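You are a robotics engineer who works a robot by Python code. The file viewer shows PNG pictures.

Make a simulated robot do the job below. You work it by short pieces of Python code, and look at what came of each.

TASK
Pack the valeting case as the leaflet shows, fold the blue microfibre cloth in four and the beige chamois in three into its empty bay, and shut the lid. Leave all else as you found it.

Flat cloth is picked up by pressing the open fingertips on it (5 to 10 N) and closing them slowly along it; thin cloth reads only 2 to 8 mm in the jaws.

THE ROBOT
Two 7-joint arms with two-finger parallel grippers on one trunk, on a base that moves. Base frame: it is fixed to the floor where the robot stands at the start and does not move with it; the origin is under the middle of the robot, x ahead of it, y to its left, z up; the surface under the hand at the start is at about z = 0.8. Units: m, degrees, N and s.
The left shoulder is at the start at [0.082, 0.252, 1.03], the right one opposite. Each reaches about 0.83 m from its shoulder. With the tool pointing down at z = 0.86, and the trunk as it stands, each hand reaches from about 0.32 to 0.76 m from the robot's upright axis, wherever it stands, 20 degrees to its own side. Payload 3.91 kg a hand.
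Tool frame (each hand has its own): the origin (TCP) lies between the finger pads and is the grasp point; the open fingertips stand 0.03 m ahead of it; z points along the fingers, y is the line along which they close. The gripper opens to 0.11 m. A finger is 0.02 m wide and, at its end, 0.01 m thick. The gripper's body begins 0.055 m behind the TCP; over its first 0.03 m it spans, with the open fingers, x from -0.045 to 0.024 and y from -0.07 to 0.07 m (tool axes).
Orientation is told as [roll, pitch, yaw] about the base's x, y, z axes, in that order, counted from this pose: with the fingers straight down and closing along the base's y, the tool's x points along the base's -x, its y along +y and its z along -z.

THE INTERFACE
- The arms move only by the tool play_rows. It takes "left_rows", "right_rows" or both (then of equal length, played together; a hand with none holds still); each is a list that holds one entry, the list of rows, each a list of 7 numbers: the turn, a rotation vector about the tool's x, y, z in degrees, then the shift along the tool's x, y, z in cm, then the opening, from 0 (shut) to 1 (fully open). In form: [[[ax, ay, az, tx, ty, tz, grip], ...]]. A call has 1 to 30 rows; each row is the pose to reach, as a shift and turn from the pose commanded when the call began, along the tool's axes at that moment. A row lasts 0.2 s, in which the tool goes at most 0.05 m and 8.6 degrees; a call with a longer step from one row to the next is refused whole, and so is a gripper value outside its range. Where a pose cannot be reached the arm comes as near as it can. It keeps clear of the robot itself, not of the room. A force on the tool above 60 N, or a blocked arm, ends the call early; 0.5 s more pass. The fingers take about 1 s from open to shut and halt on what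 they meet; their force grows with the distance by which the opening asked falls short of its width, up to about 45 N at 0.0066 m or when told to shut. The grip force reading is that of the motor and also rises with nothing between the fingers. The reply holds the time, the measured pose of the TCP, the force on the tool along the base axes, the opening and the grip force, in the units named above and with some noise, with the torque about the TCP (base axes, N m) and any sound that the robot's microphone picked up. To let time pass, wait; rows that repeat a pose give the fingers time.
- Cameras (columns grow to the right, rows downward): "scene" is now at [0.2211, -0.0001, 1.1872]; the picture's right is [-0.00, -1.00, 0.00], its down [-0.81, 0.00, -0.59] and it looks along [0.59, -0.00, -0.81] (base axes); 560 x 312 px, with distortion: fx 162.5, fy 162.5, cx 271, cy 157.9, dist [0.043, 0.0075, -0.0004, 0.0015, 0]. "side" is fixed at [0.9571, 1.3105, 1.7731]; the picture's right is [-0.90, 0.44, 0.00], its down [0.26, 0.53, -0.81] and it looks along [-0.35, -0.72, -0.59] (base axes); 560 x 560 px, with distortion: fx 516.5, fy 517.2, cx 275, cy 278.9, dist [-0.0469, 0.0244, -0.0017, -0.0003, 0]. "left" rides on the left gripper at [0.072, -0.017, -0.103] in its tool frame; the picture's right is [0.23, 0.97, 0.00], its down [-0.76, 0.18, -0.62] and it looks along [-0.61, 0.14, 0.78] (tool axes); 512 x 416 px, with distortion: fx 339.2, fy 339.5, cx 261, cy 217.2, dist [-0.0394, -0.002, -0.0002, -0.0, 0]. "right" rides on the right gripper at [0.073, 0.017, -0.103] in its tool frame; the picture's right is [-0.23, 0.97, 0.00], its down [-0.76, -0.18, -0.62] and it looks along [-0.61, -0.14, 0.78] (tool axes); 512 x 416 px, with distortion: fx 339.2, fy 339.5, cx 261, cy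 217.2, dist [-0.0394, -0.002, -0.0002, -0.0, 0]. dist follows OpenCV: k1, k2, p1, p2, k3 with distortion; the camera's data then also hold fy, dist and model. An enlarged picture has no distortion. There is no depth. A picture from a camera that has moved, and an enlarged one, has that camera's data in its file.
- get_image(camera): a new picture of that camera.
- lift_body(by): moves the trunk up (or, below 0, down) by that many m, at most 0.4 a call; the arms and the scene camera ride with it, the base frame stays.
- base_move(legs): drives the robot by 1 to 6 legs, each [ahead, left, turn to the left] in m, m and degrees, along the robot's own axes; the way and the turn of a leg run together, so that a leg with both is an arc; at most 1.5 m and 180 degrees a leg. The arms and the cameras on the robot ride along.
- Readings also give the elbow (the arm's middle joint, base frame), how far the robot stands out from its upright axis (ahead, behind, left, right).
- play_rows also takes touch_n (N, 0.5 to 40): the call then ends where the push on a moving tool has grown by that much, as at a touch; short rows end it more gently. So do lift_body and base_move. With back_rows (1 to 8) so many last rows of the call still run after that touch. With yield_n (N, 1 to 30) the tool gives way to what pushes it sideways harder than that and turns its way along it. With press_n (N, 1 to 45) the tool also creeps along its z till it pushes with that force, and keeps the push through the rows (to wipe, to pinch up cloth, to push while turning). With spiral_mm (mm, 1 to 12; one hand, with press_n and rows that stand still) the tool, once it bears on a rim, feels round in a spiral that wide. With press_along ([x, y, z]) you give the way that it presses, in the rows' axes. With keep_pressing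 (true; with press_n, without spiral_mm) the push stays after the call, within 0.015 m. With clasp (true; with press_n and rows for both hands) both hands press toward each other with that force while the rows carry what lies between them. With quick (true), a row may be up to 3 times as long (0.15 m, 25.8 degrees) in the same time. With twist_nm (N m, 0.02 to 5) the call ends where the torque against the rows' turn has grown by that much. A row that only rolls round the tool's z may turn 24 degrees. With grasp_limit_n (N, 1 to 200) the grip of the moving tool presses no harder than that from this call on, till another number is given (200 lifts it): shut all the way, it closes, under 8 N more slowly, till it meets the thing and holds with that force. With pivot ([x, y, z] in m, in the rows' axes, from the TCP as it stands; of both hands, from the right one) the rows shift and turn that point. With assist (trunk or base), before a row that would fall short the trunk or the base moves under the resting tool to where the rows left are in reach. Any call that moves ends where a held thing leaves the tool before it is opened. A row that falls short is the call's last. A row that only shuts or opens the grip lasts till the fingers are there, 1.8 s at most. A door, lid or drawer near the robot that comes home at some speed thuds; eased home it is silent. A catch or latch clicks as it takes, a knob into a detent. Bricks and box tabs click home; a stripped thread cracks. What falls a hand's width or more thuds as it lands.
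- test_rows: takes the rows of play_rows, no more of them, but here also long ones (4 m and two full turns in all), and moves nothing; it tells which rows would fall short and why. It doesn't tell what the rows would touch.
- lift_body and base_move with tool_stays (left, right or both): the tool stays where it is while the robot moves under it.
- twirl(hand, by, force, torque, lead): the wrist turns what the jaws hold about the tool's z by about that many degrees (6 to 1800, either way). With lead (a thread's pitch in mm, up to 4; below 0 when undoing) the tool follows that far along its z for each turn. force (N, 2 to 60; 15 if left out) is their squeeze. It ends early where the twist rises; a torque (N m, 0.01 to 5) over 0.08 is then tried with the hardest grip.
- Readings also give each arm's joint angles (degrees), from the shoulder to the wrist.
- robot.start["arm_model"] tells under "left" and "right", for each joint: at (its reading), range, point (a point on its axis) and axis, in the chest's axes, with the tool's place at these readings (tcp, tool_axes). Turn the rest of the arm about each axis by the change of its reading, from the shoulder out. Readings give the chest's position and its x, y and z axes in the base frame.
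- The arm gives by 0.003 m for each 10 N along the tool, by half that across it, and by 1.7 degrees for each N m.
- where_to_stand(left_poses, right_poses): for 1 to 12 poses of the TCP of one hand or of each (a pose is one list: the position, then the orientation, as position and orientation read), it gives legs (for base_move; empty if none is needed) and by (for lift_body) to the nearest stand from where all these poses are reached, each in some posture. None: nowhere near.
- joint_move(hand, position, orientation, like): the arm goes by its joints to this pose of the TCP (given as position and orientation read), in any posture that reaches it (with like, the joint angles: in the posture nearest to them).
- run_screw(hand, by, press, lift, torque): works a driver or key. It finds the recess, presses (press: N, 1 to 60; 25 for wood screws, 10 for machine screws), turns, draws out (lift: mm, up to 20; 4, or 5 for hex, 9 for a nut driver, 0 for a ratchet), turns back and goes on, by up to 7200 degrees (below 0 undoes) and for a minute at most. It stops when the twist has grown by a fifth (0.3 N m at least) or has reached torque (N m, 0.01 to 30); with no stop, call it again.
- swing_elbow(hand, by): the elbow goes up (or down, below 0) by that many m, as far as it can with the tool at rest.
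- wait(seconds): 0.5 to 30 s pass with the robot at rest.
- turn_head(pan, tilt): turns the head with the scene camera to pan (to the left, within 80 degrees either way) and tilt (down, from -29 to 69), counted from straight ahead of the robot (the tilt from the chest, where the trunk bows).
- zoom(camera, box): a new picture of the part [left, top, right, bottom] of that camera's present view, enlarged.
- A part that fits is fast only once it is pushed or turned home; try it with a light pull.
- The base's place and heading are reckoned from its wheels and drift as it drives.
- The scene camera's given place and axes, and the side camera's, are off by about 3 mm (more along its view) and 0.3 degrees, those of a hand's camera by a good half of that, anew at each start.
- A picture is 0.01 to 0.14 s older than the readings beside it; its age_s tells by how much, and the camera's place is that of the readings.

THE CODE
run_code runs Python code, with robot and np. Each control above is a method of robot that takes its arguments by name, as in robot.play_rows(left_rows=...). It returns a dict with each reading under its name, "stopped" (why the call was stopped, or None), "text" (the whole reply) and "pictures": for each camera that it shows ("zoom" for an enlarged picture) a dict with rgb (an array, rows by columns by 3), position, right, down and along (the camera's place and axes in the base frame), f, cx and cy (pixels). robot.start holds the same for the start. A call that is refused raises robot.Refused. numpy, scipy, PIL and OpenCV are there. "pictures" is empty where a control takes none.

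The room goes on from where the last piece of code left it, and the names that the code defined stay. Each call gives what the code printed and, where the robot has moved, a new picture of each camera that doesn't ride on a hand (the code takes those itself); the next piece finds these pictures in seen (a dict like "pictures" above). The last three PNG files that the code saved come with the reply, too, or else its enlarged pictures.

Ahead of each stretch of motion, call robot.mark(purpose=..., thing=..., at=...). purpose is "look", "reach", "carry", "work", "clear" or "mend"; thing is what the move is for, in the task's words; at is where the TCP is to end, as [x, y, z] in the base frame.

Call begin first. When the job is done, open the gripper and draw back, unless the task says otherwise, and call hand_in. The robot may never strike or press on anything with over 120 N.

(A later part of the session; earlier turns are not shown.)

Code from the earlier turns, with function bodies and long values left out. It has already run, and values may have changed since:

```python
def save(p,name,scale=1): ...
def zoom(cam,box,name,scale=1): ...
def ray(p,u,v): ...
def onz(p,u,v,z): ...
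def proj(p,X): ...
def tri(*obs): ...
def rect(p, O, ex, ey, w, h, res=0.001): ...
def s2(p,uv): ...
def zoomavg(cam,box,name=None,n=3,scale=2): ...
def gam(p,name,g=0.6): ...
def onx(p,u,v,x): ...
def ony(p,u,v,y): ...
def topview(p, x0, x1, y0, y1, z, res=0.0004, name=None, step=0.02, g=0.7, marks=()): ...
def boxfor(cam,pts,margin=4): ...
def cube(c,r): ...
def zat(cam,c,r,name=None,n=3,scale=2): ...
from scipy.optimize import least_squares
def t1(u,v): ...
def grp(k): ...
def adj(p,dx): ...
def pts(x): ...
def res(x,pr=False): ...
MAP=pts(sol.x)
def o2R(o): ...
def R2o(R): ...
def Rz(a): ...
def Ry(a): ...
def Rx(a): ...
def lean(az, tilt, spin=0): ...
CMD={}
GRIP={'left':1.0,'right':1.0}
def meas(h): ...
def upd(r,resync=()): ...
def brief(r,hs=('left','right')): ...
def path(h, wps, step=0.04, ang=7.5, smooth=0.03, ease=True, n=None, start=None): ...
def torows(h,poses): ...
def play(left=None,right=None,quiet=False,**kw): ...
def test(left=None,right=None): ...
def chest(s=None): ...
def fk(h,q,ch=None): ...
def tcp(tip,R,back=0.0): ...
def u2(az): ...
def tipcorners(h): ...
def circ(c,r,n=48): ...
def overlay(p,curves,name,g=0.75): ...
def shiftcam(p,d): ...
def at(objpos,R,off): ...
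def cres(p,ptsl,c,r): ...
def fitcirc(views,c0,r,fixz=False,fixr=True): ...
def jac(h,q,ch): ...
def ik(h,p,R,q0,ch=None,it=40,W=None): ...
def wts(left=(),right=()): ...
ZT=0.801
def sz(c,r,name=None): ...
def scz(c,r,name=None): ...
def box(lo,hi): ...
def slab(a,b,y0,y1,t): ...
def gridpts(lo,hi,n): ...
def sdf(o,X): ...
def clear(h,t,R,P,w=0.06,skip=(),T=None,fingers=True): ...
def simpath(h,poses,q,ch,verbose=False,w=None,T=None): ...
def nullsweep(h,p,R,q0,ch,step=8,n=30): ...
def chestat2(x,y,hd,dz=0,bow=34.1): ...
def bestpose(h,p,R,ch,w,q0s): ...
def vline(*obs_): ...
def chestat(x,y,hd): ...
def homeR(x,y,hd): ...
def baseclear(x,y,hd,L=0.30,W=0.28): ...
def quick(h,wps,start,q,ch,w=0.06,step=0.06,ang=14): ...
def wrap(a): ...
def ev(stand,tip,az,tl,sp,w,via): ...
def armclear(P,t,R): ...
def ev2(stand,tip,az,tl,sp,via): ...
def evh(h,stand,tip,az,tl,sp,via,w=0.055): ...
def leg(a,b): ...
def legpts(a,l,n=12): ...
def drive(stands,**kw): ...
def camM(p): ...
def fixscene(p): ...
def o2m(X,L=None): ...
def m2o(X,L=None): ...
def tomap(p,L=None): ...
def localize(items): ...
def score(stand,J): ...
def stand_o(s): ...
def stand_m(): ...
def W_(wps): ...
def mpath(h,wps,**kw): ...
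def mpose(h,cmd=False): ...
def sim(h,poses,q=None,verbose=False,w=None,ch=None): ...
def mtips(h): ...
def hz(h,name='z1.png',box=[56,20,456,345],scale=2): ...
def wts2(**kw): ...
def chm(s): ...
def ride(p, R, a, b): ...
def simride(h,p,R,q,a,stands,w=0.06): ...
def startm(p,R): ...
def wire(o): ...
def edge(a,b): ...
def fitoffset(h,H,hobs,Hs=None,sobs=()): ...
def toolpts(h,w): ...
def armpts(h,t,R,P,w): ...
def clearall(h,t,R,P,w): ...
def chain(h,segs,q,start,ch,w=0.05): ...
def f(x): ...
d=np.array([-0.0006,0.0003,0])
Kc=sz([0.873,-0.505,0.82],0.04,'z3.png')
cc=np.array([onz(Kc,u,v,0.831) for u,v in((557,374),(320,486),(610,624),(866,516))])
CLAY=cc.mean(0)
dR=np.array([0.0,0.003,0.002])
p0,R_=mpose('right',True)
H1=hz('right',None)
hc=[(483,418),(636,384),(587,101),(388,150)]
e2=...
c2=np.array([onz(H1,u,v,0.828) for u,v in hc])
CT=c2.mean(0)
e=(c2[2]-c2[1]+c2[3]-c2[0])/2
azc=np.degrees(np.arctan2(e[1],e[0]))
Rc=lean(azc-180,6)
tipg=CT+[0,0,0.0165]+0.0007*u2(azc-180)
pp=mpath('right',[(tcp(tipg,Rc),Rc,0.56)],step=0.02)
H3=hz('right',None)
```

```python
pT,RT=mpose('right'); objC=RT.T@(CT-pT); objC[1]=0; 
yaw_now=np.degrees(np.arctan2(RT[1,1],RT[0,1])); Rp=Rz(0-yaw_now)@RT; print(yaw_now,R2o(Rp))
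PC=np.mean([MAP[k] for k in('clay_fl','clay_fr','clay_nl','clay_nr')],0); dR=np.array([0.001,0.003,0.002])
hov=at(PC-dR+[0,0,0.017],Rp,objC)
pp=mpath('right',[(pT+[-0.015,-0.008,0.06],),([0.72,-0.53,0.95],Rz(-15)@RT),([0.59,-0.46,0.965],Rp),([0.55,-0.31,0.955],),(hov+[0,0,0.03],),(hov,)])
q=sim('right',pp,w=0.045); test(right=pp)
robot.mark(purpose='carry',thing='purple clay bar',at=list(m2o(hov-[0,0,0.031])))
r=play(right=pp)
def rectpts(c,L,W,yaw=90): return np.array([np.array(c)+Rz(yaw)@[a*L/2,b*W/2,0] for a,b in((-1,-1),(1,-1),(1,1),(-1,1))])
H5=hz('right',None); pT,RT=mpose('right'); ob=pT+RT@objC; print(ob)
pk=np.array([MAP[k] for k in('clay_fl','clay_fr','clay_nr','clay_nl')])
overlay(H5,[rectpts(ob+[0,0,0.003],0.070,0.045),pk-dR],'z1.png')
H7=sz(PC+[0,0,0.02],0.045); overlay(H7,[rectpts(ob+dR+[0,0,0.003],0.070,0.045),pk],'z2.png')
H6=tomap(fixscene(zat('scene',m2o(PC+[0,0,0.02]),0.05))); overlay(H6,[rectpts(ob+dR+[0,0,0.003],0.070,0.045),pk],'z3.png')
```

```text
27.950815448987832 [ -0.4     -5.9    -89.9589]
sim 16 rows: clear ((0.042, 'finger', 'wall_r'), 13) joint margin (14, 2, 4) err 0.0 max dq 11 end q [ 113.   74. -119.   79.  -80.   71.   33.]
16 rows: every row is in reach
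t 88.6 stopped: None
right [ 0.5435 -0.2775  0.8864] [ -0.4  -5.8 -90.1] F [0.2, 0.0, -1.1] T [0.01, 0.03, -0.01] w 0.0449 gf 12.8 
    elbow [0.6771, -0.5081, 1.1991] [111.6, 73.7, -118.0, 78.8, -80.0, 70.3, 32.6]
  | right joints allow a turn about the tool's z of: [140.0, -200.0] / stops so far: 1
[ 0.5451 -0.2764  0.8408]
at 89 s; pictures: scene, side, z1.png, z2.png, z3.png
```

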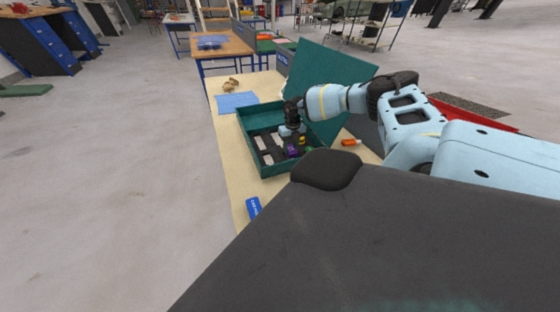

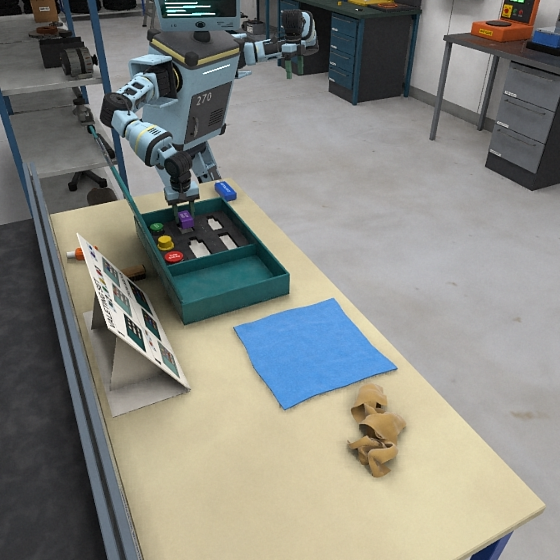

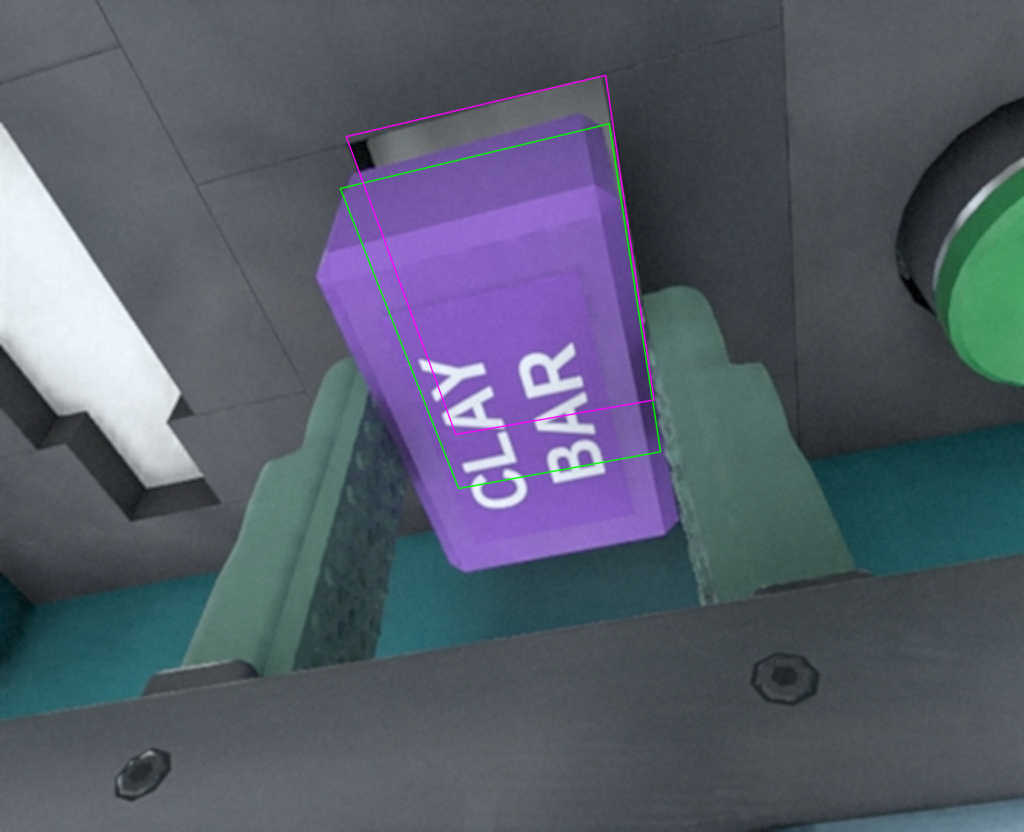

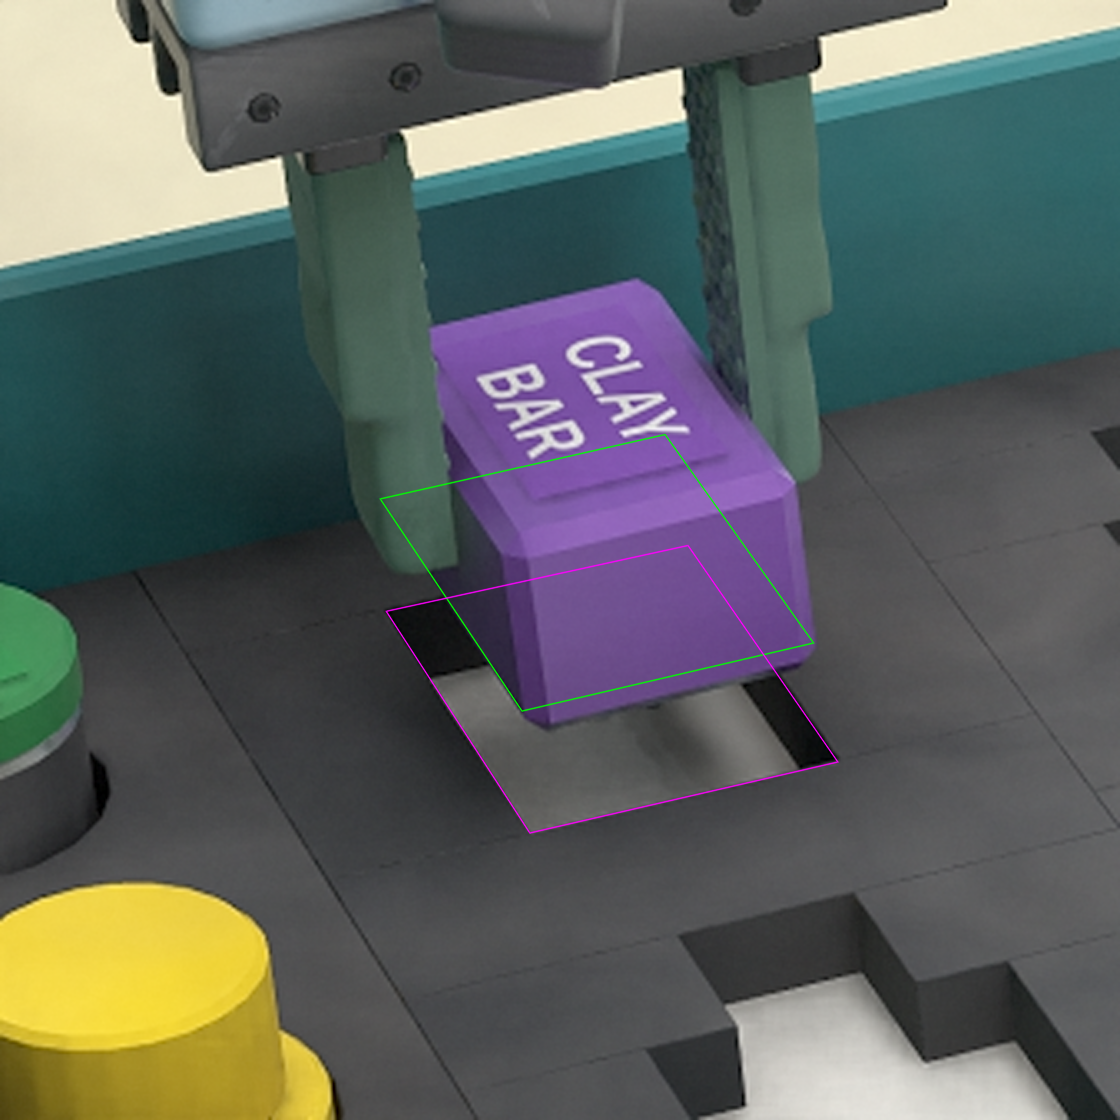

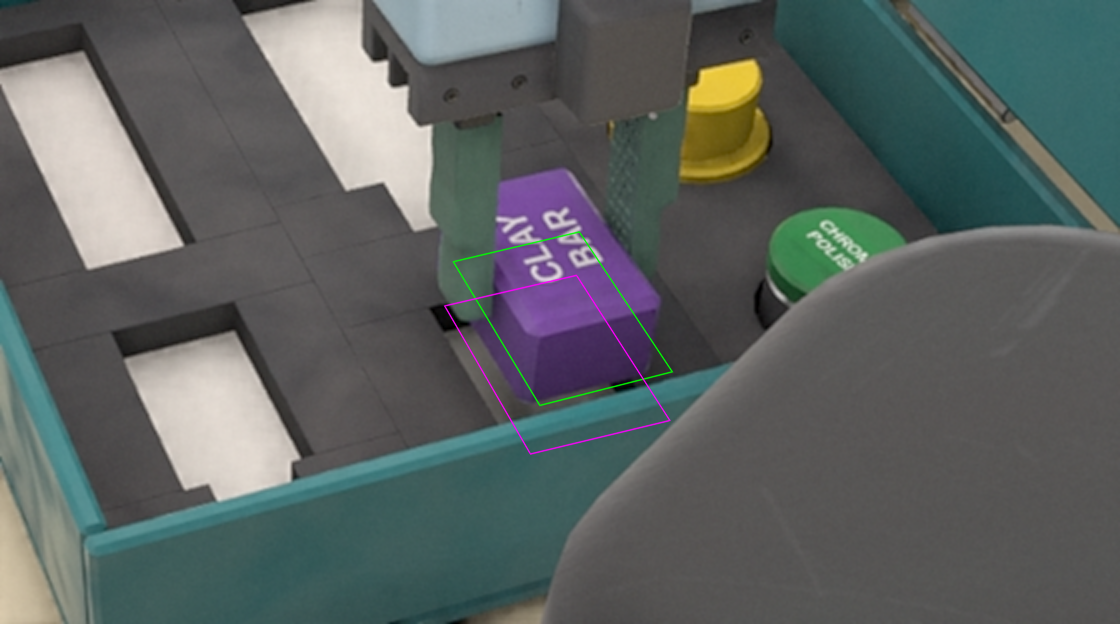

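```python
p0=mpose('right',True)[0]; d=np.array([0.0,-0.0008,0])
r=play(right=mpath('right',[(p0+d+[0,0,-0.008],),(p0+d+[0,0,-0.034],)],step=0.005,smooth=0,ease=False),touch_n=4)
print(mpose('right')[0]-p0)
H7=sz(PC+[0,0,0.01],0.045,'z2.png')
Kb=sz([0.29,-0.49,0.82],0.06,'z3.png')
```

```text
!! right off target by [0.0002 0.0002 0.0193]
t 90.1 stopped: stopped in row 5 (right hand): the force on the tool changed by as much as was asked; the commanded pose now lies on the row's line, as far along as the tool got
right [ 0.5434 -0.2782  0.8714] [ -0.4  -5.8 -90.1] F [0.2, 0.3, -1.0] T [-0.04, 0.03, -0.01] w 0.0447 gf 11.8 
    elbow [0.673, -0.5059, 1.1941] [109.3, 72.9, -118.0, 77.7, -79.7, 68.1, 32.2]
  | right joints allow a turn about the tool's z of: [140.0, -200.0] / stops so far: 1 / stopped in row 5 (right hand): the force on the tool changed by as much as was asked; the commanded pose now lies on the row's line, as far along as the tool got
[ 0.0002 -0.0006 -0.0147]
at 90 s; pictures: scene, side, z2.png, z3.png
```

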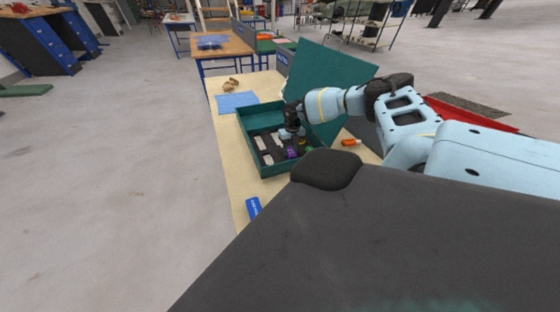

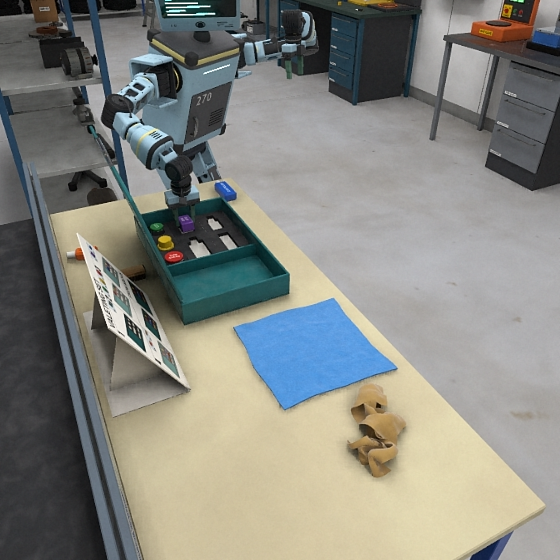

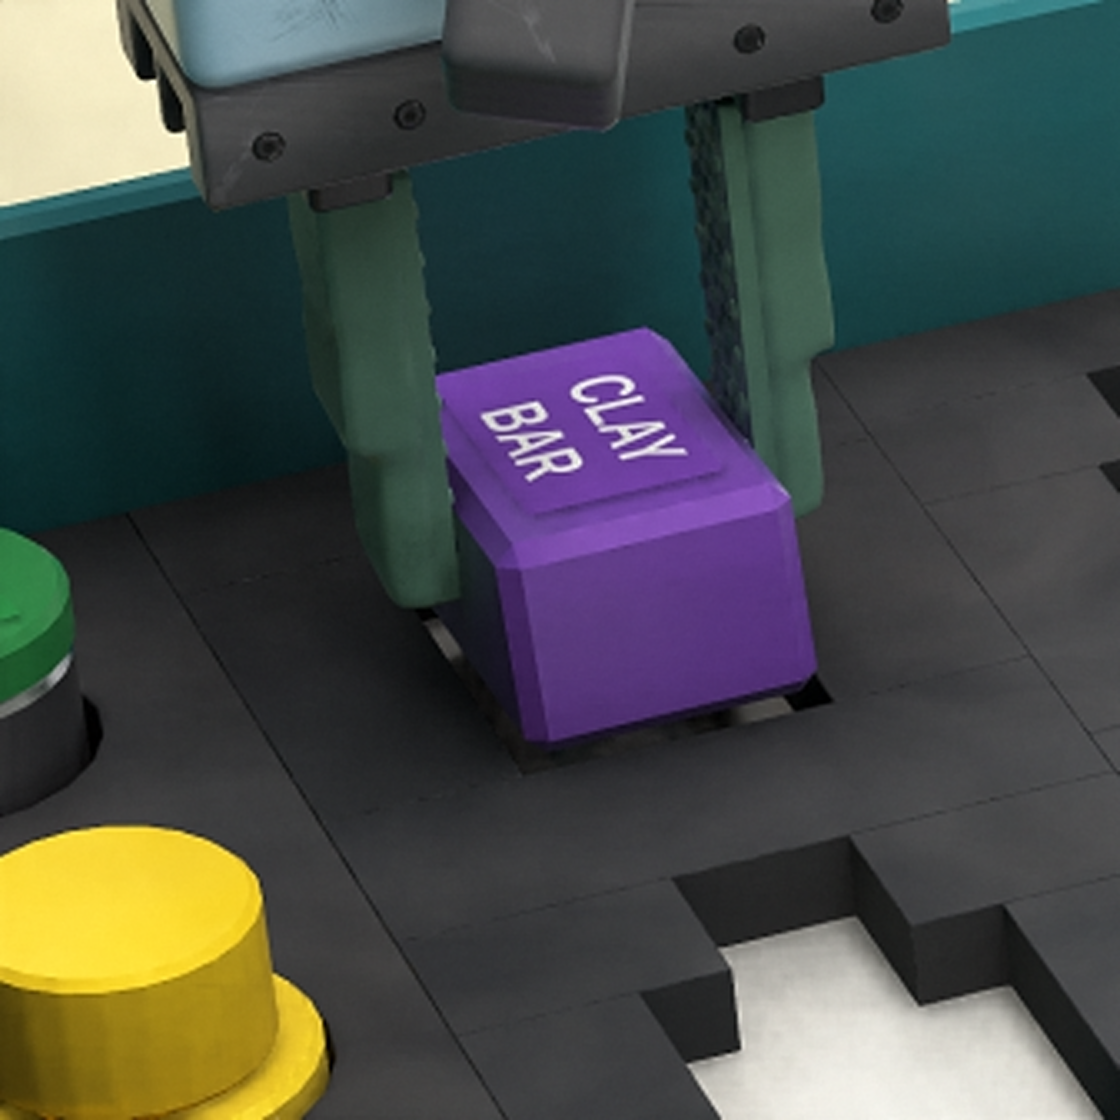

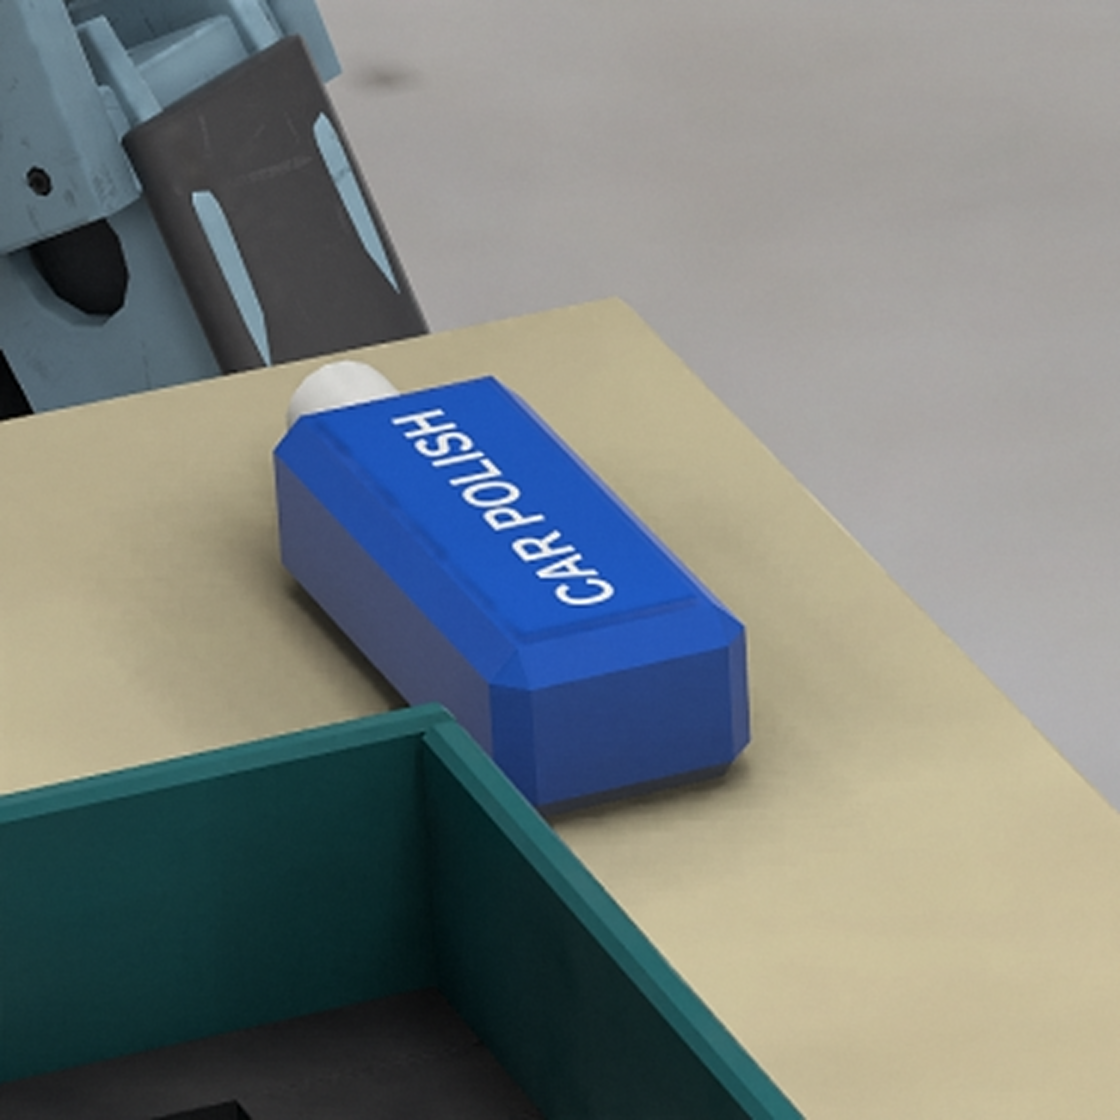

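```python
H5b=hz('right','z1.png')
H6b=tomap(fixscene(zat('scene',m2o(PC+[0,0,0.02]),0.05,'z3.png')))
```

```text
at 90 s; pictures: z1.png, z3.png
```

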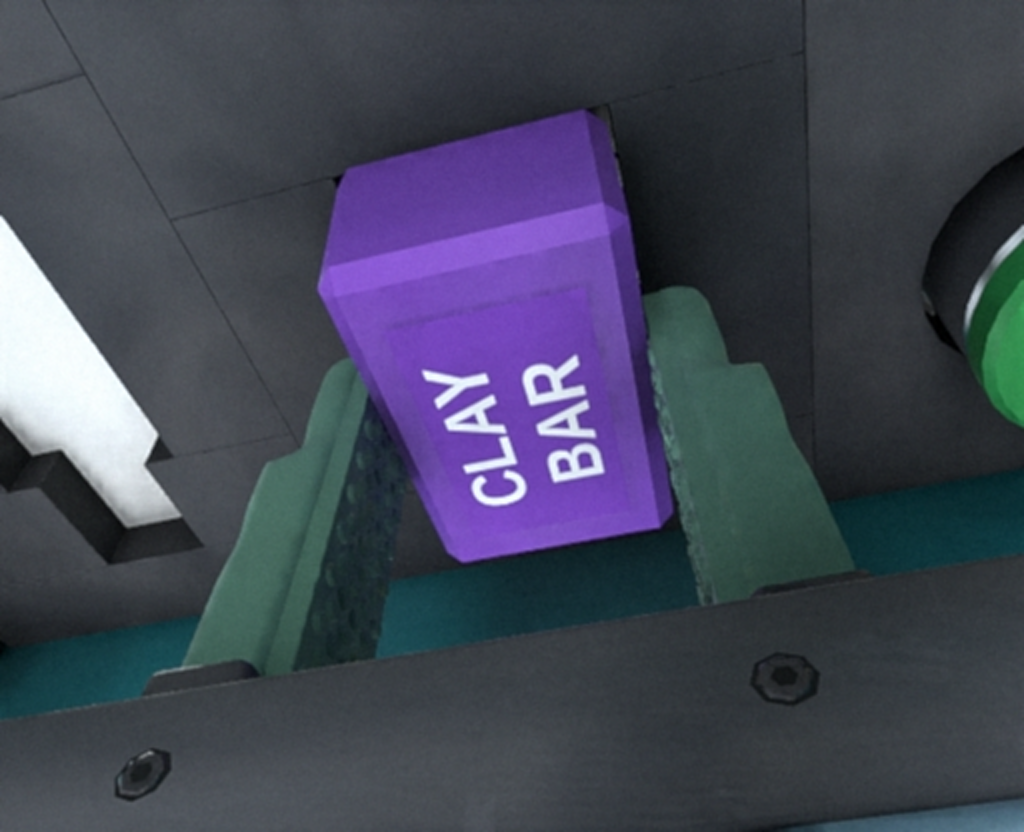

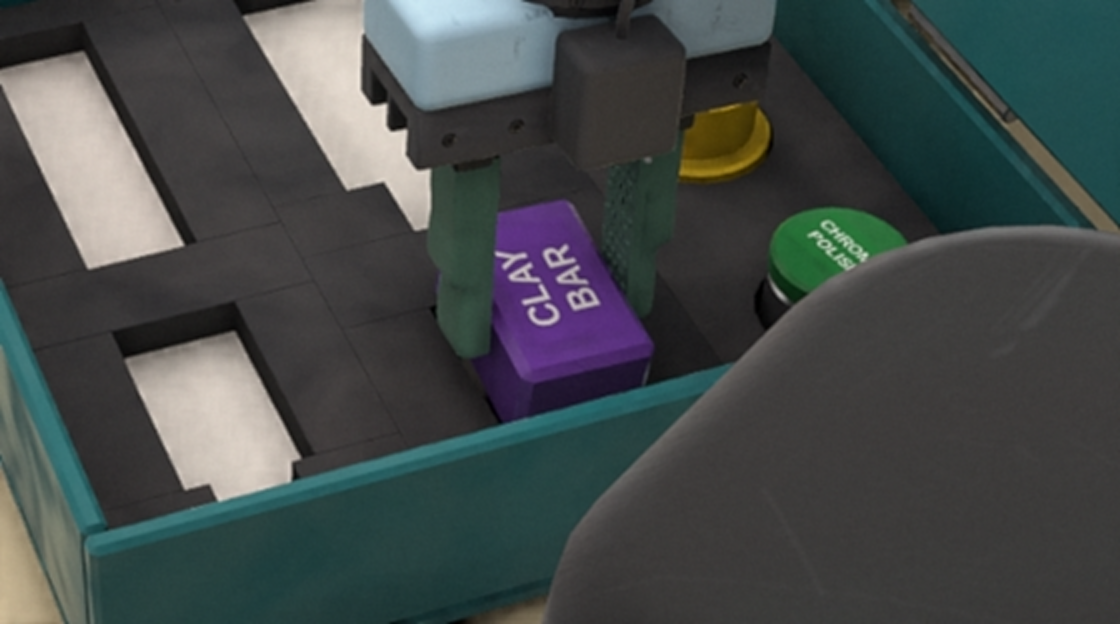

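```python
def pe(p,X,uv): return list((proj(p,X)[0]-np.array(uv))/p['f']*((np.array(X)-p['position'])@p['along']))
def f(x):
    c=x[:3]; R=Rz(x[12])@Rx(x[3]); L,b=x[4],x[5]; W=0.045; Hh_=0.030
    hcam=shiftcam(H5b,x[6:9]); scam=shiftcam(H6b,x[9:12])
    def Pt(a,y_,z): return c+R@[a,y_,z]
    tw=W/2-b; tl_=L/2-b; r=[]
    r+=pe(hcam,Pt(-tw,-tl_,Hh_),(464,561))+pe(hcam,Pt(tw,-tl_,Hh_),(660,526))+pe(hcam,Pt(-tw,L/2,b),(346,171))+pe(hcam,Pt(tw,L/2,b),(587,110))+pe(hcam,Pt(-tw,L/2,Hh_-b),(327,267))+pe(hcam,Pt(tw,L/2,Hh_-b),(603,203))
    r+=pe(H7,Pt(-tw,-tl_,Hh_),(648,328))+pe(H7,Pt(tw,L/2,b),(548,741))+pe(H7,Pt(-tw,L/2,b),(808,684))+pe(H7,Pt(tw,L/2,Hh_-b),(521,568))+pe(H7,Pt(-tw,L/2,Hh_-b),(786,508))
    r+=pe(scam,Pt(tw,tl_,Hh_),(565,201))+pe(scam,Pt(-tw,-tl_,Hh_),(535,368))+pe(scam,Pt(tw,-tl_,Hh_),(648,343))
    r+=pe(hcam,MAP['clay_nl'],(333,179))+pe(hcam,MAP['clay_fl'],(608,104))+pe(hcam,MAP['or_kf'],(202,546))+pe(hcam,MAP['or_kn'],(109,562))
    r+=pe(scam,MAP['clay_nl'],(430,307))+pe(scam,MAP['or_fl'],(234,302))+pe(scam,MAP['or_nl'],(113,332))+pe(scam,MAP['or_fr'],(293,461))
    return np.r_[r,0.05*x[9:12]]
s=least_squares(f,np.r_[PC,7,0.07,0.003,dR,0,0,0,0]); print(s.x,np.abs(s.fun).max(),PC)
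c=s.x[:3]; R=Rx(s.x[3]); L=s.x[4]
print('ends',c+R@[0,L/2,0],c+R@[0,-L/2,0],'pocket',MAP['clay_fl'][1],MAP['clay_fr'][1])
```

```text
[ 0.5466 -0.2687  0.8294  4.0545  0.0702  0.0022  0.0018  0.0065  0.0051  0.0082  0.0053 -0.005   0.2356] 0.0051231560182419195 [ 0.5458 -0.2736  0.8255]
ends [ 0.5466 -0.2337  0.8319] [ 0.5466 -0.3037  0.8269] pocket -0.23786286676345061 -0.31021066699143257
at 90 s; pictures: none, as the robot has not moved
```

```python
print(np.round(s.fun[:-3].reshape(-1,2)*1000,1).tolist())
def f(x):
    c=x[:3]; R=Rz(x[12])@Rx(x[3]); L,b=x[4],x[5]; W=0.045; Hh_=x[13]
    hcam=shiftcam(H5b,x[6:9]); scam=shiftcam(H6b,x[9:12])
    def Pt(a,y_,z): return c+R@[a,y_,z]
    tw=W/2-b; tl_=L/2-b; r=[]
    r+=pe(hcam,Pt(-tw,-tl_,Hh_),(464,561))+pe(hcam,Pt(tw,-tl_,Hh_),(660,526))+pe(hcam,Pt(-tw,L/2,b),(346,171))+pe(hcam,Pt(tw,L/2,b),(587,110))+pe(hcam,Pt(-tw,L/2,Hh_-b),(327,267))+pe(hcam,Pt(tw,L/2,Hh_-b),(603,203))
    r+=pe(H7,Pt(-tw,-tl_,Hh_),(648,328))+pe(H7,Pt(tw,L/2,b),(548,741))+pe(H7,Pt(-tw,L/2,b),(808,684))+pe(H7,Pt(tw,L/2,Hh_-b),(521,568))+pe(H7,Pt(-tw,L/2,Hh_-b),(786,508))
    r+=pe(scam,Pt(tw,tl_,Hh_),(565,201))+pe(scam,Pt(-tw,-tl_,Hh_),(530,366))+pe(scam,Pt(tw,-tl_,Hh_),(648,341))
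    r+=pe(hcam,MAP['clay_nl'],(333,179))+pe(hcam,MAP['clay_fl'],(608,104))+pe(hcam,MAP['or_kf'],(202,546))+pe(hcam,MAP['or_kn'],(109,562))
    r+=pe(scam,MAP['clay_nl'],(430,307))+pe(scam,MAP['or_fl'],(234,302))+pe(scam,MAP['or_nl'],(113,332))
    return np.r_[r,0.1*x[9:12]]
s=least_squares(f,np.r_[PC,7,0.07,0.003,dR,0,0,0,0,0.03],loss='soft_l1',f_scale=0.0005,x_scale=[.001]*3+[1,.001,.001]+[.001]*6+[1,.001]); print(s.x)
print(np.round(s.fun[:-3].reshape(-1,2)*1000,1).tolist())
c=s.x[:3]; R=Rx(s.x[3]); L=s.x[4]
print('ends',c+R@[0,L/2,0],c+R@[0,-L/2,0],'pocket',MAP['clay_fl'][1],MAP['clay_fr'][1])
```

```text
[[-0.5, -0.4], [0.7, -0.3], [0.1, 0.8], [0.7, 0.8], [-0.0, -0.5], [0.7, -0.7], [-0.7, 0.0], [-0.4, -1.0], [0.2, -1.9], [0.3, 1.3], [0.4, 1.0], [-0.6, -0.8], [-1.9, 1.4], [0.8, -0.4], [1.0, 0.1], [0.4, 2.2], [-0.9, -1.2], [-2.2, -0.7], [-0.4, 1.0], [-1.0, 0.2], [-1.9, -0.1], [5.1, -1.3]]
[ 0.5464 -0.2684  0.8268  4.7658  0.0695  0.0026  0.0018  0.0058  0.0041  0.005  -0.      0.0004  0.0026  0.0333]
[[-0.9, -0.1], [0.0, 0.1], [0.3, -0.1], [0.2, 0.2], [-0.0, 0.2], [0.4, 0.3], [-0.6, -0.0], [0.2, 0.3], [-0.0, -0.3], [0.4, 0.3], [-0.2, 0.2], [-0.2, -0.6], [-0.2, 1.0], [-0.0, -0.4], [0.6, -0.1], [0.4, 1.8], [-1.5, -0.8], [-2.9, -0.4], [0.3, 0.9], [0.3, 0.1], [-0.1, -0.3]]
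ends [ 0.5464 -0.2338  0.8297] [ 0.5464 -0.303   0.824 ] pocket -0.23786286676345061 -0.31021066699143257
at 90 s; pictures: none, as the robot has not moved
```

```python
p0,R_=mpose('right'); ctold=s.x[:3]-s.x[6:9]
Rn=Rx(-4.8)@R_; off=R_.T@(ctold-p0)
c1=ctold+[-0.0004,-0.0048,0.0005]
robot.mark(purpose='mend',thing='purple clay bar',at=list(m2o(at(c1-[0,0,0.016],Rn,off))))
r=play(right=mpath('right',[(at(c1,Rn,off),Rn),(at(c1-[0,0,0.019],Rn,off),)],step=0.004,ang=2.5,smooth=0,ease=False),touch_n=4)
p1,R1_=mpose('right'); print(p1+R1_@off-ctold)
H7=sz(PC+[0,0,0.01],0.045,'z2.png')
```

```text
!! right off target by [-0.0005 -0.0002  0.0184]
t 91.5 stopped: stopped in row 4 (right hand): the force on the tool changed by as much as was asked; the commanded pose now lies on the row's line, as far along as the tool got
right [ 0.5425 -0.2791  0.8712] [ -0.5 -10.5 -90.2] F [0.4, 0.7, -1.7] T [-0.02, 0.05, 0.0] w 0.0447 gf 11.7 
    elbow [0.6609, -0.497, 1.192] [107.9, 70.3, -117.3, 72.9, -75.3, 72.2, 29.0]
  | right joints allow a turn about the tool's z of: [140.0, -200.0] / stops so far: 1 / stopped in row 4 (right hand): the force on the tool changed by as much as was asked; the commanded pose now lies on the row's line, as far along as the tool got
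[-0.001  -0.0049 -0.0001]
at 91 s; pictures: scene, side, z2.png
```

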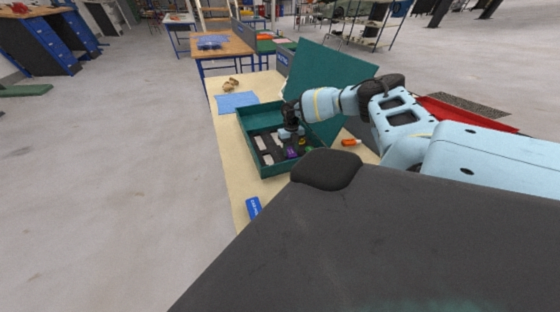

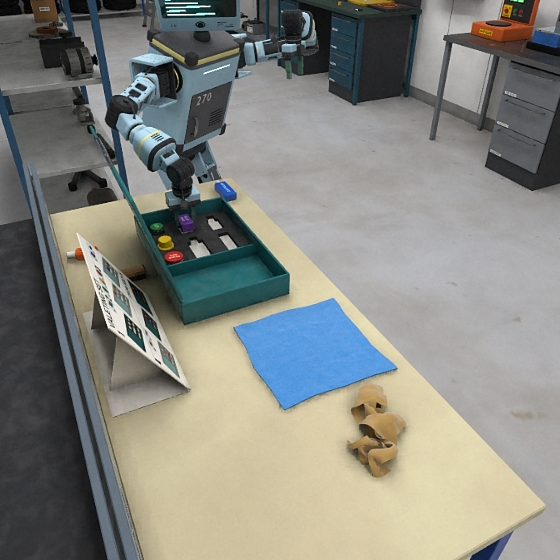

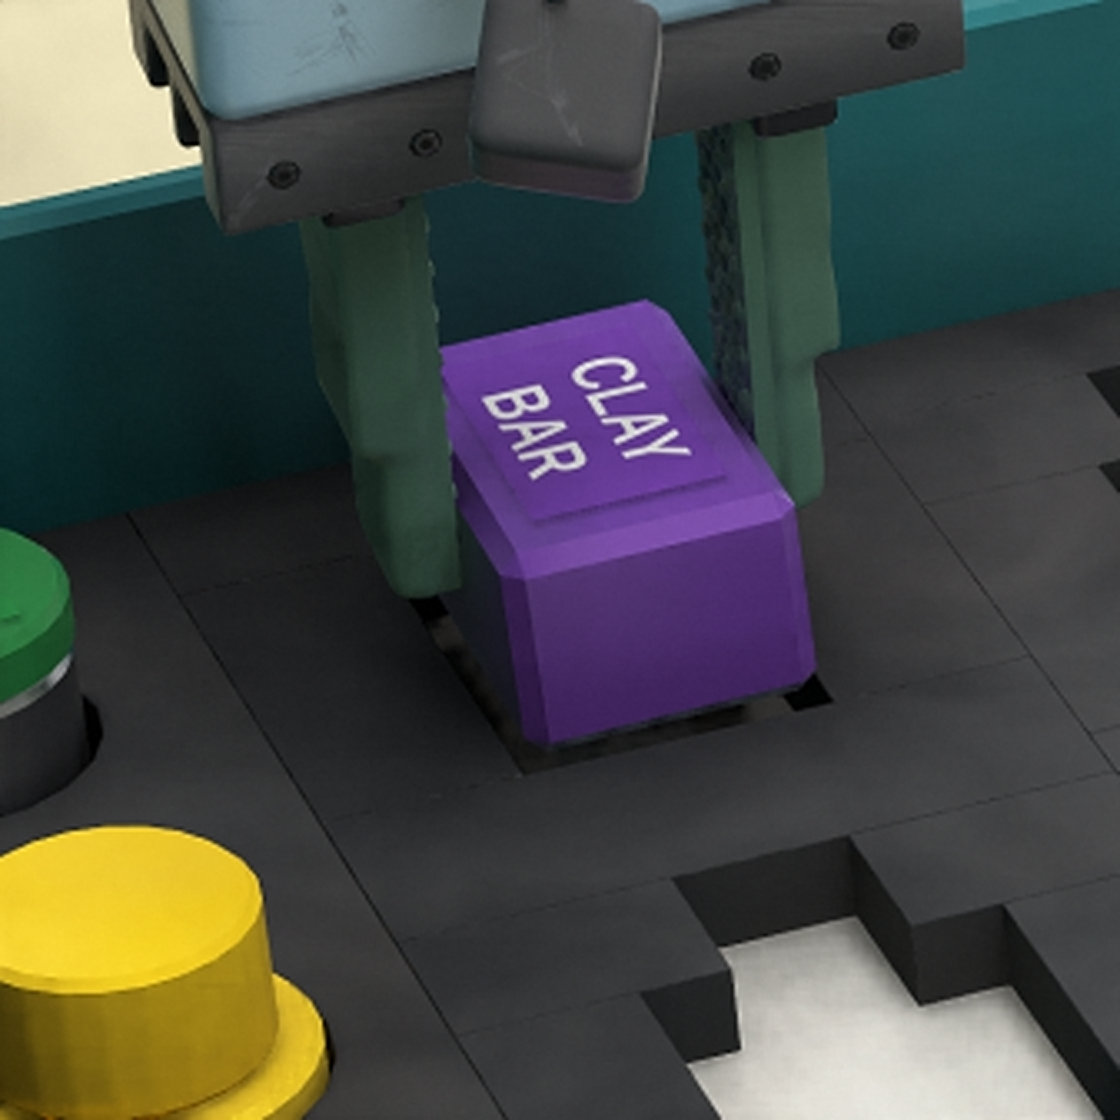

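```python
H5b=hz('right','z1.png',box=[160,40,340,186])
H6b=tomap(fixscene(zat('scene',m2o(PC+[0,0,0.01]),0.02,'z3.png',scale=3)))
H7z=sz(PC+[0,0.02,0.0],0.02,'z2.png'); gam(H7z,'z2.png'); gam(H6b,'z3.png')
```

```text
at 91 s; pictures: z1.png, z2.png, z3.png
```

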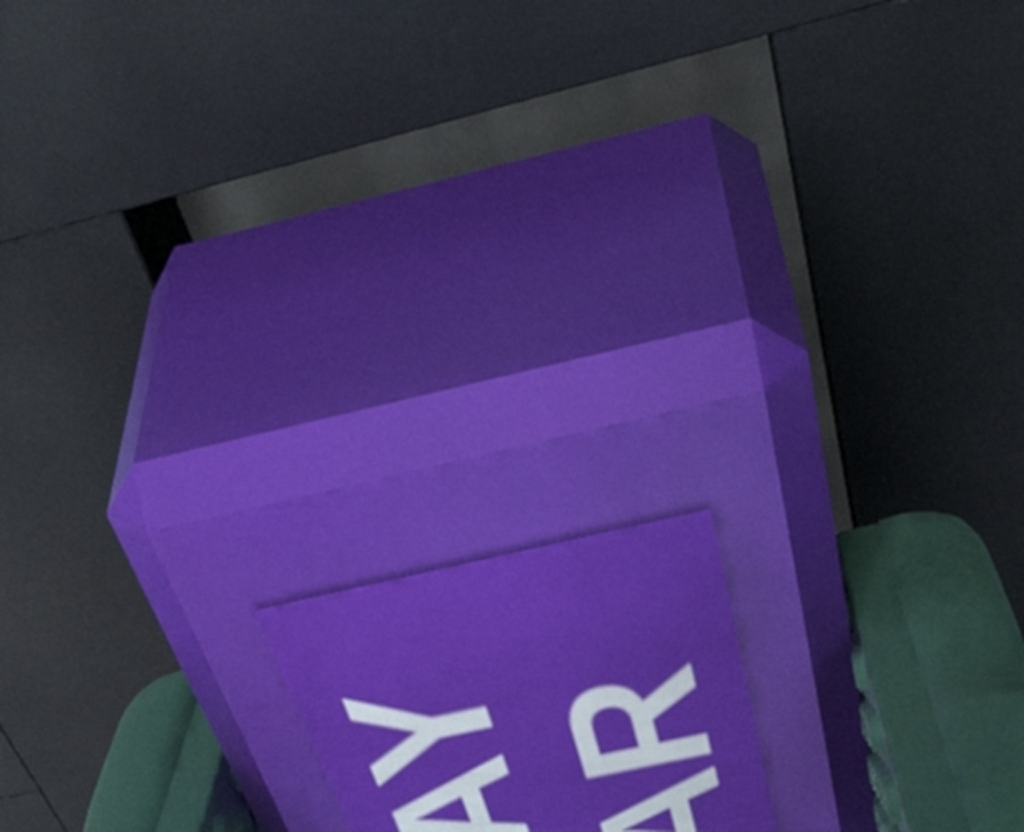

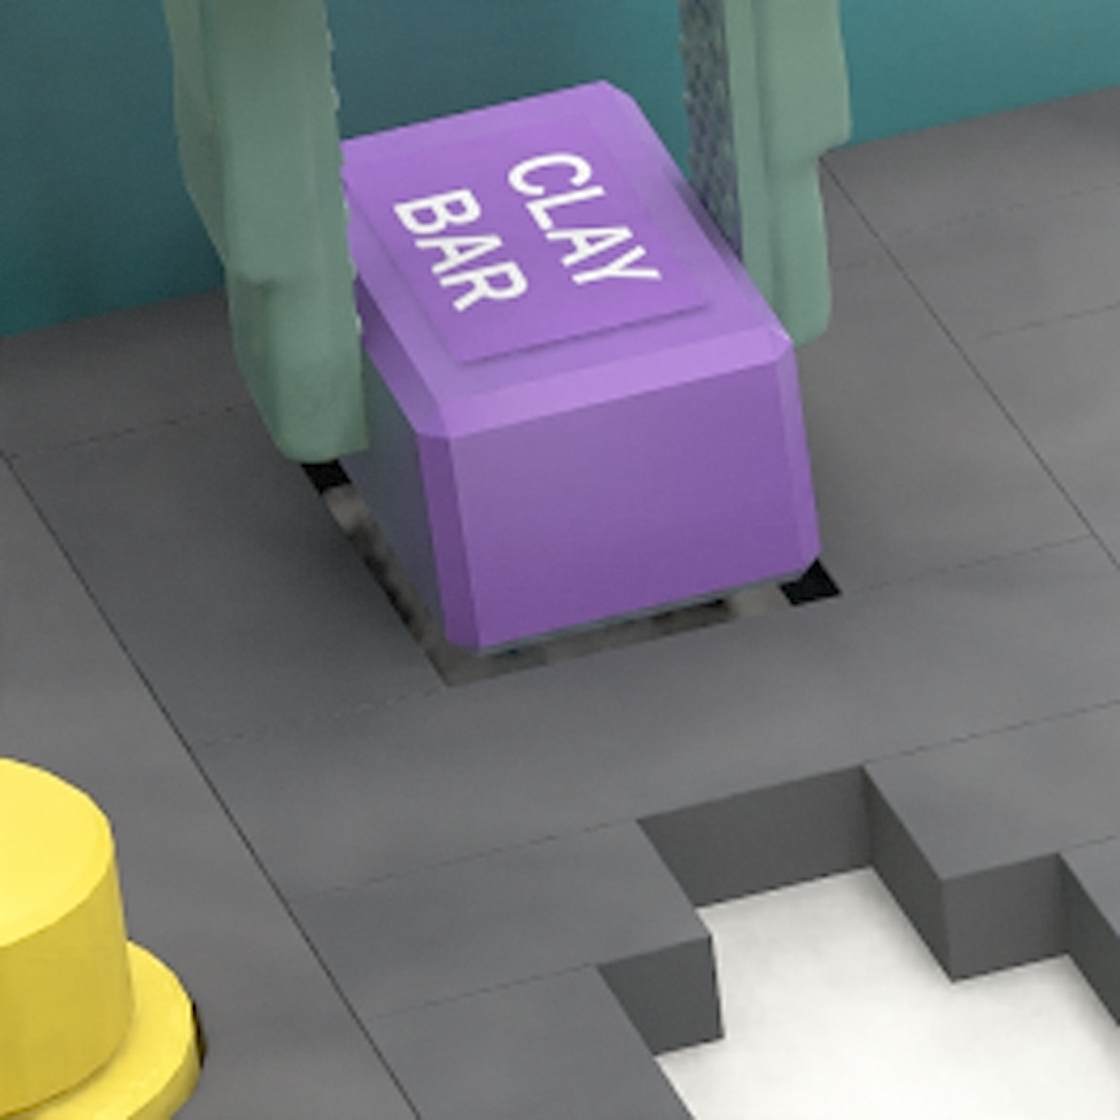

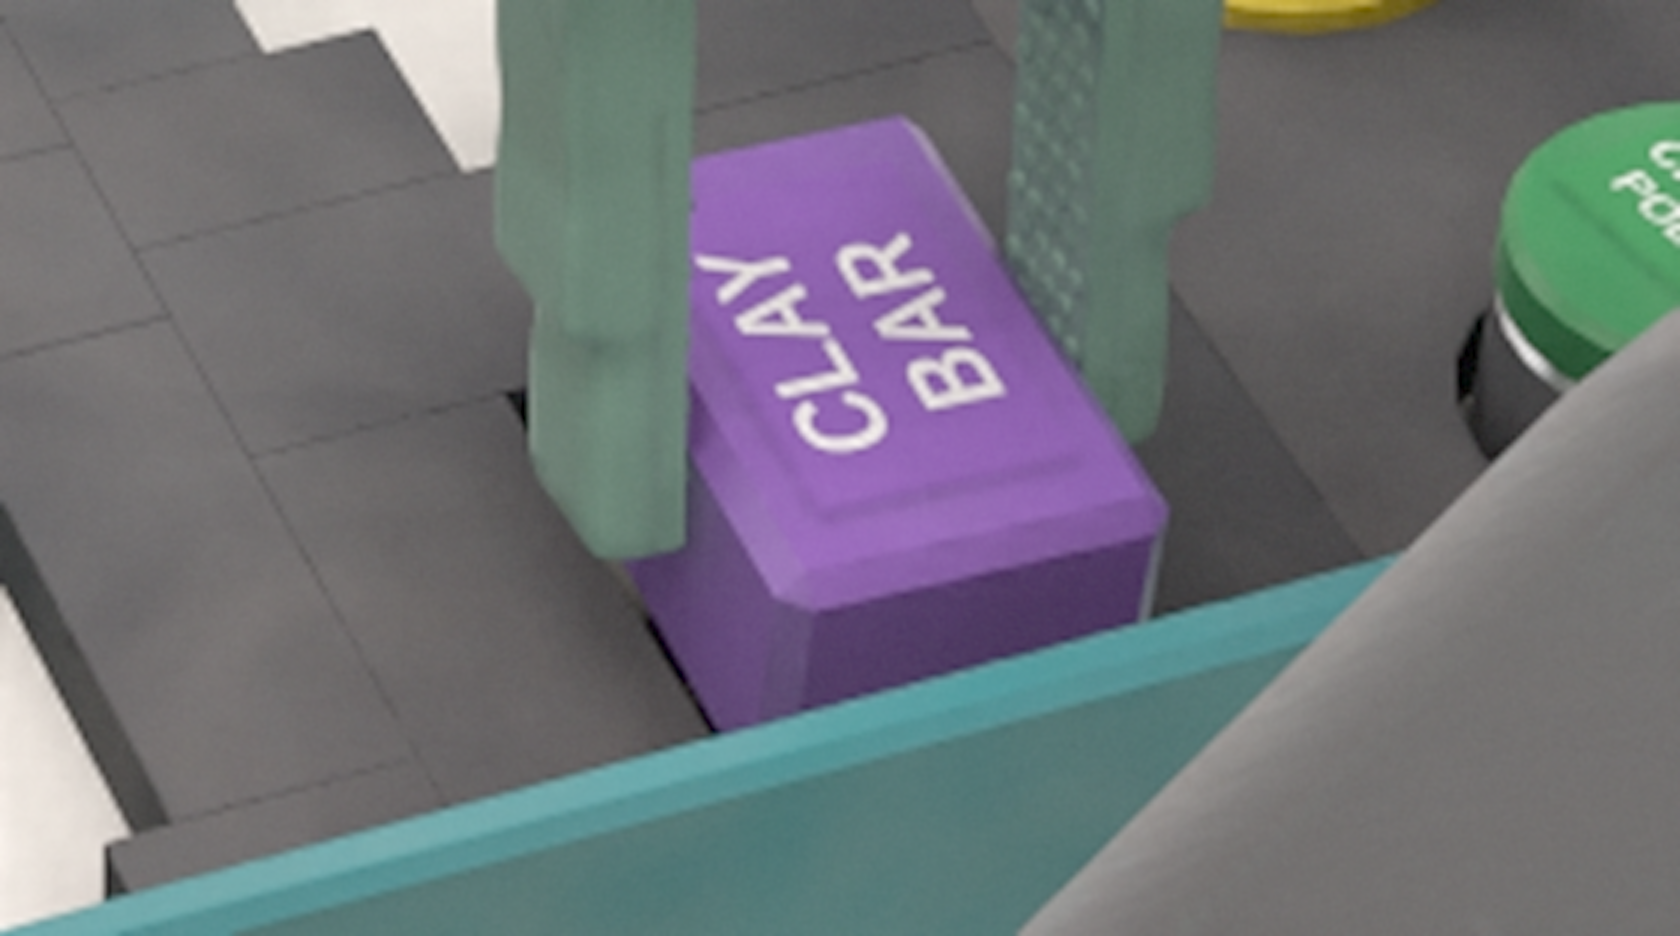

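```python
A=onz(H7z,450,686,0.8255); B=onz(H7z,843,595,0.8255); print('pocket by side',A,B)
sd=least_squares(lambda d: pe(shiftcam(H5b,d),A,(770,35))+pe(shiftcam(H5b,d),B,(121,210))+list(0.3*(d-[0.002,0.005,0.003])),np.zeros(3)); print(sd.x,sd.fun)
hc_=shiftcam(H5b,sd.x)
for a,b in(((153,290),(820,551)),((176,247),(801,573)),((709,114),(482,648)),((756,144),(446,640)),((134,462),(781,361)),((751,319),(453,436))): print(tri((hc_,*a),(H7z,*b)))
```

```text
pocket by side [ 0.5693 -0.2378  0.8255] [ 0.5218 -0.2374  0.8255]
[0.0011 0.0042 0.003 ] [ 0.      0.0007 -0.0001 -0.0006 -0.0003 -0.0002 -0.    ]
(array([ 0.5225, -0.2428,  0.8287]), [0.0, 0.0])
(array([ 0.5254, -0.2405,  0.8278]), [0.0003, 0.0003])
(array([ 0.5644, -0.2403,  0.828 ]), [0.0, 0.0])
(array([ 0.5675, -0.2431,  0.8283]), [0.0003, 0.0003])
(array([ 0.5255, -0.24  ,  0.8564]), [0.0001, 0.0001])
(array([ 0.5648, -0.2398,  0.8566]), [0.0001, 0.0001])
at 91 s; pictures: none, as the robot has not moved
```

```python
p0,R_=mpose('right'); d=np.array([0.0008,0.0013,0])
r=play(right=mpath('right',[(p0+d,),(p0+d+[0,0,-0.018],)],step=0.003,smooth=0,ease=False),touch_n=4)
print(mpose('right')[0]-p0)
H7=sz(PC+[0,0,0.01],0.045,'z2.png')
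```

```text
t 93.4 stopped: stopped in row 7 (right hand): the force on the tool changed by as much as was asked; the commanded pose now lies on the row's line, as far along as the tool got
right [ 0.5436 -0.2786  0.8575] [ -0.4 -10.5 -90.2] F [-0.1, -0.1, 0.0] T [-0.02, -0.03, -0.01] w 0.0447 gf 11.5 
    elbow [0.6571, -0.4941, 1.186] [105.8, 69.3, -117.3, 71.2, -74.6, 70.5, 28.0]
  | right joints allow a turn about the tool's z of: [150.0, -200.0] / stops so far: 1 / stopped in row 7 (right hand): the force on the tool changed by as much as was asked; the commanded pose now lies on the row's line, as far along as the tool got
[ 0.0011  0.0005 -0.0137]
at 93 s; pictures: scene, side, z2.png
```

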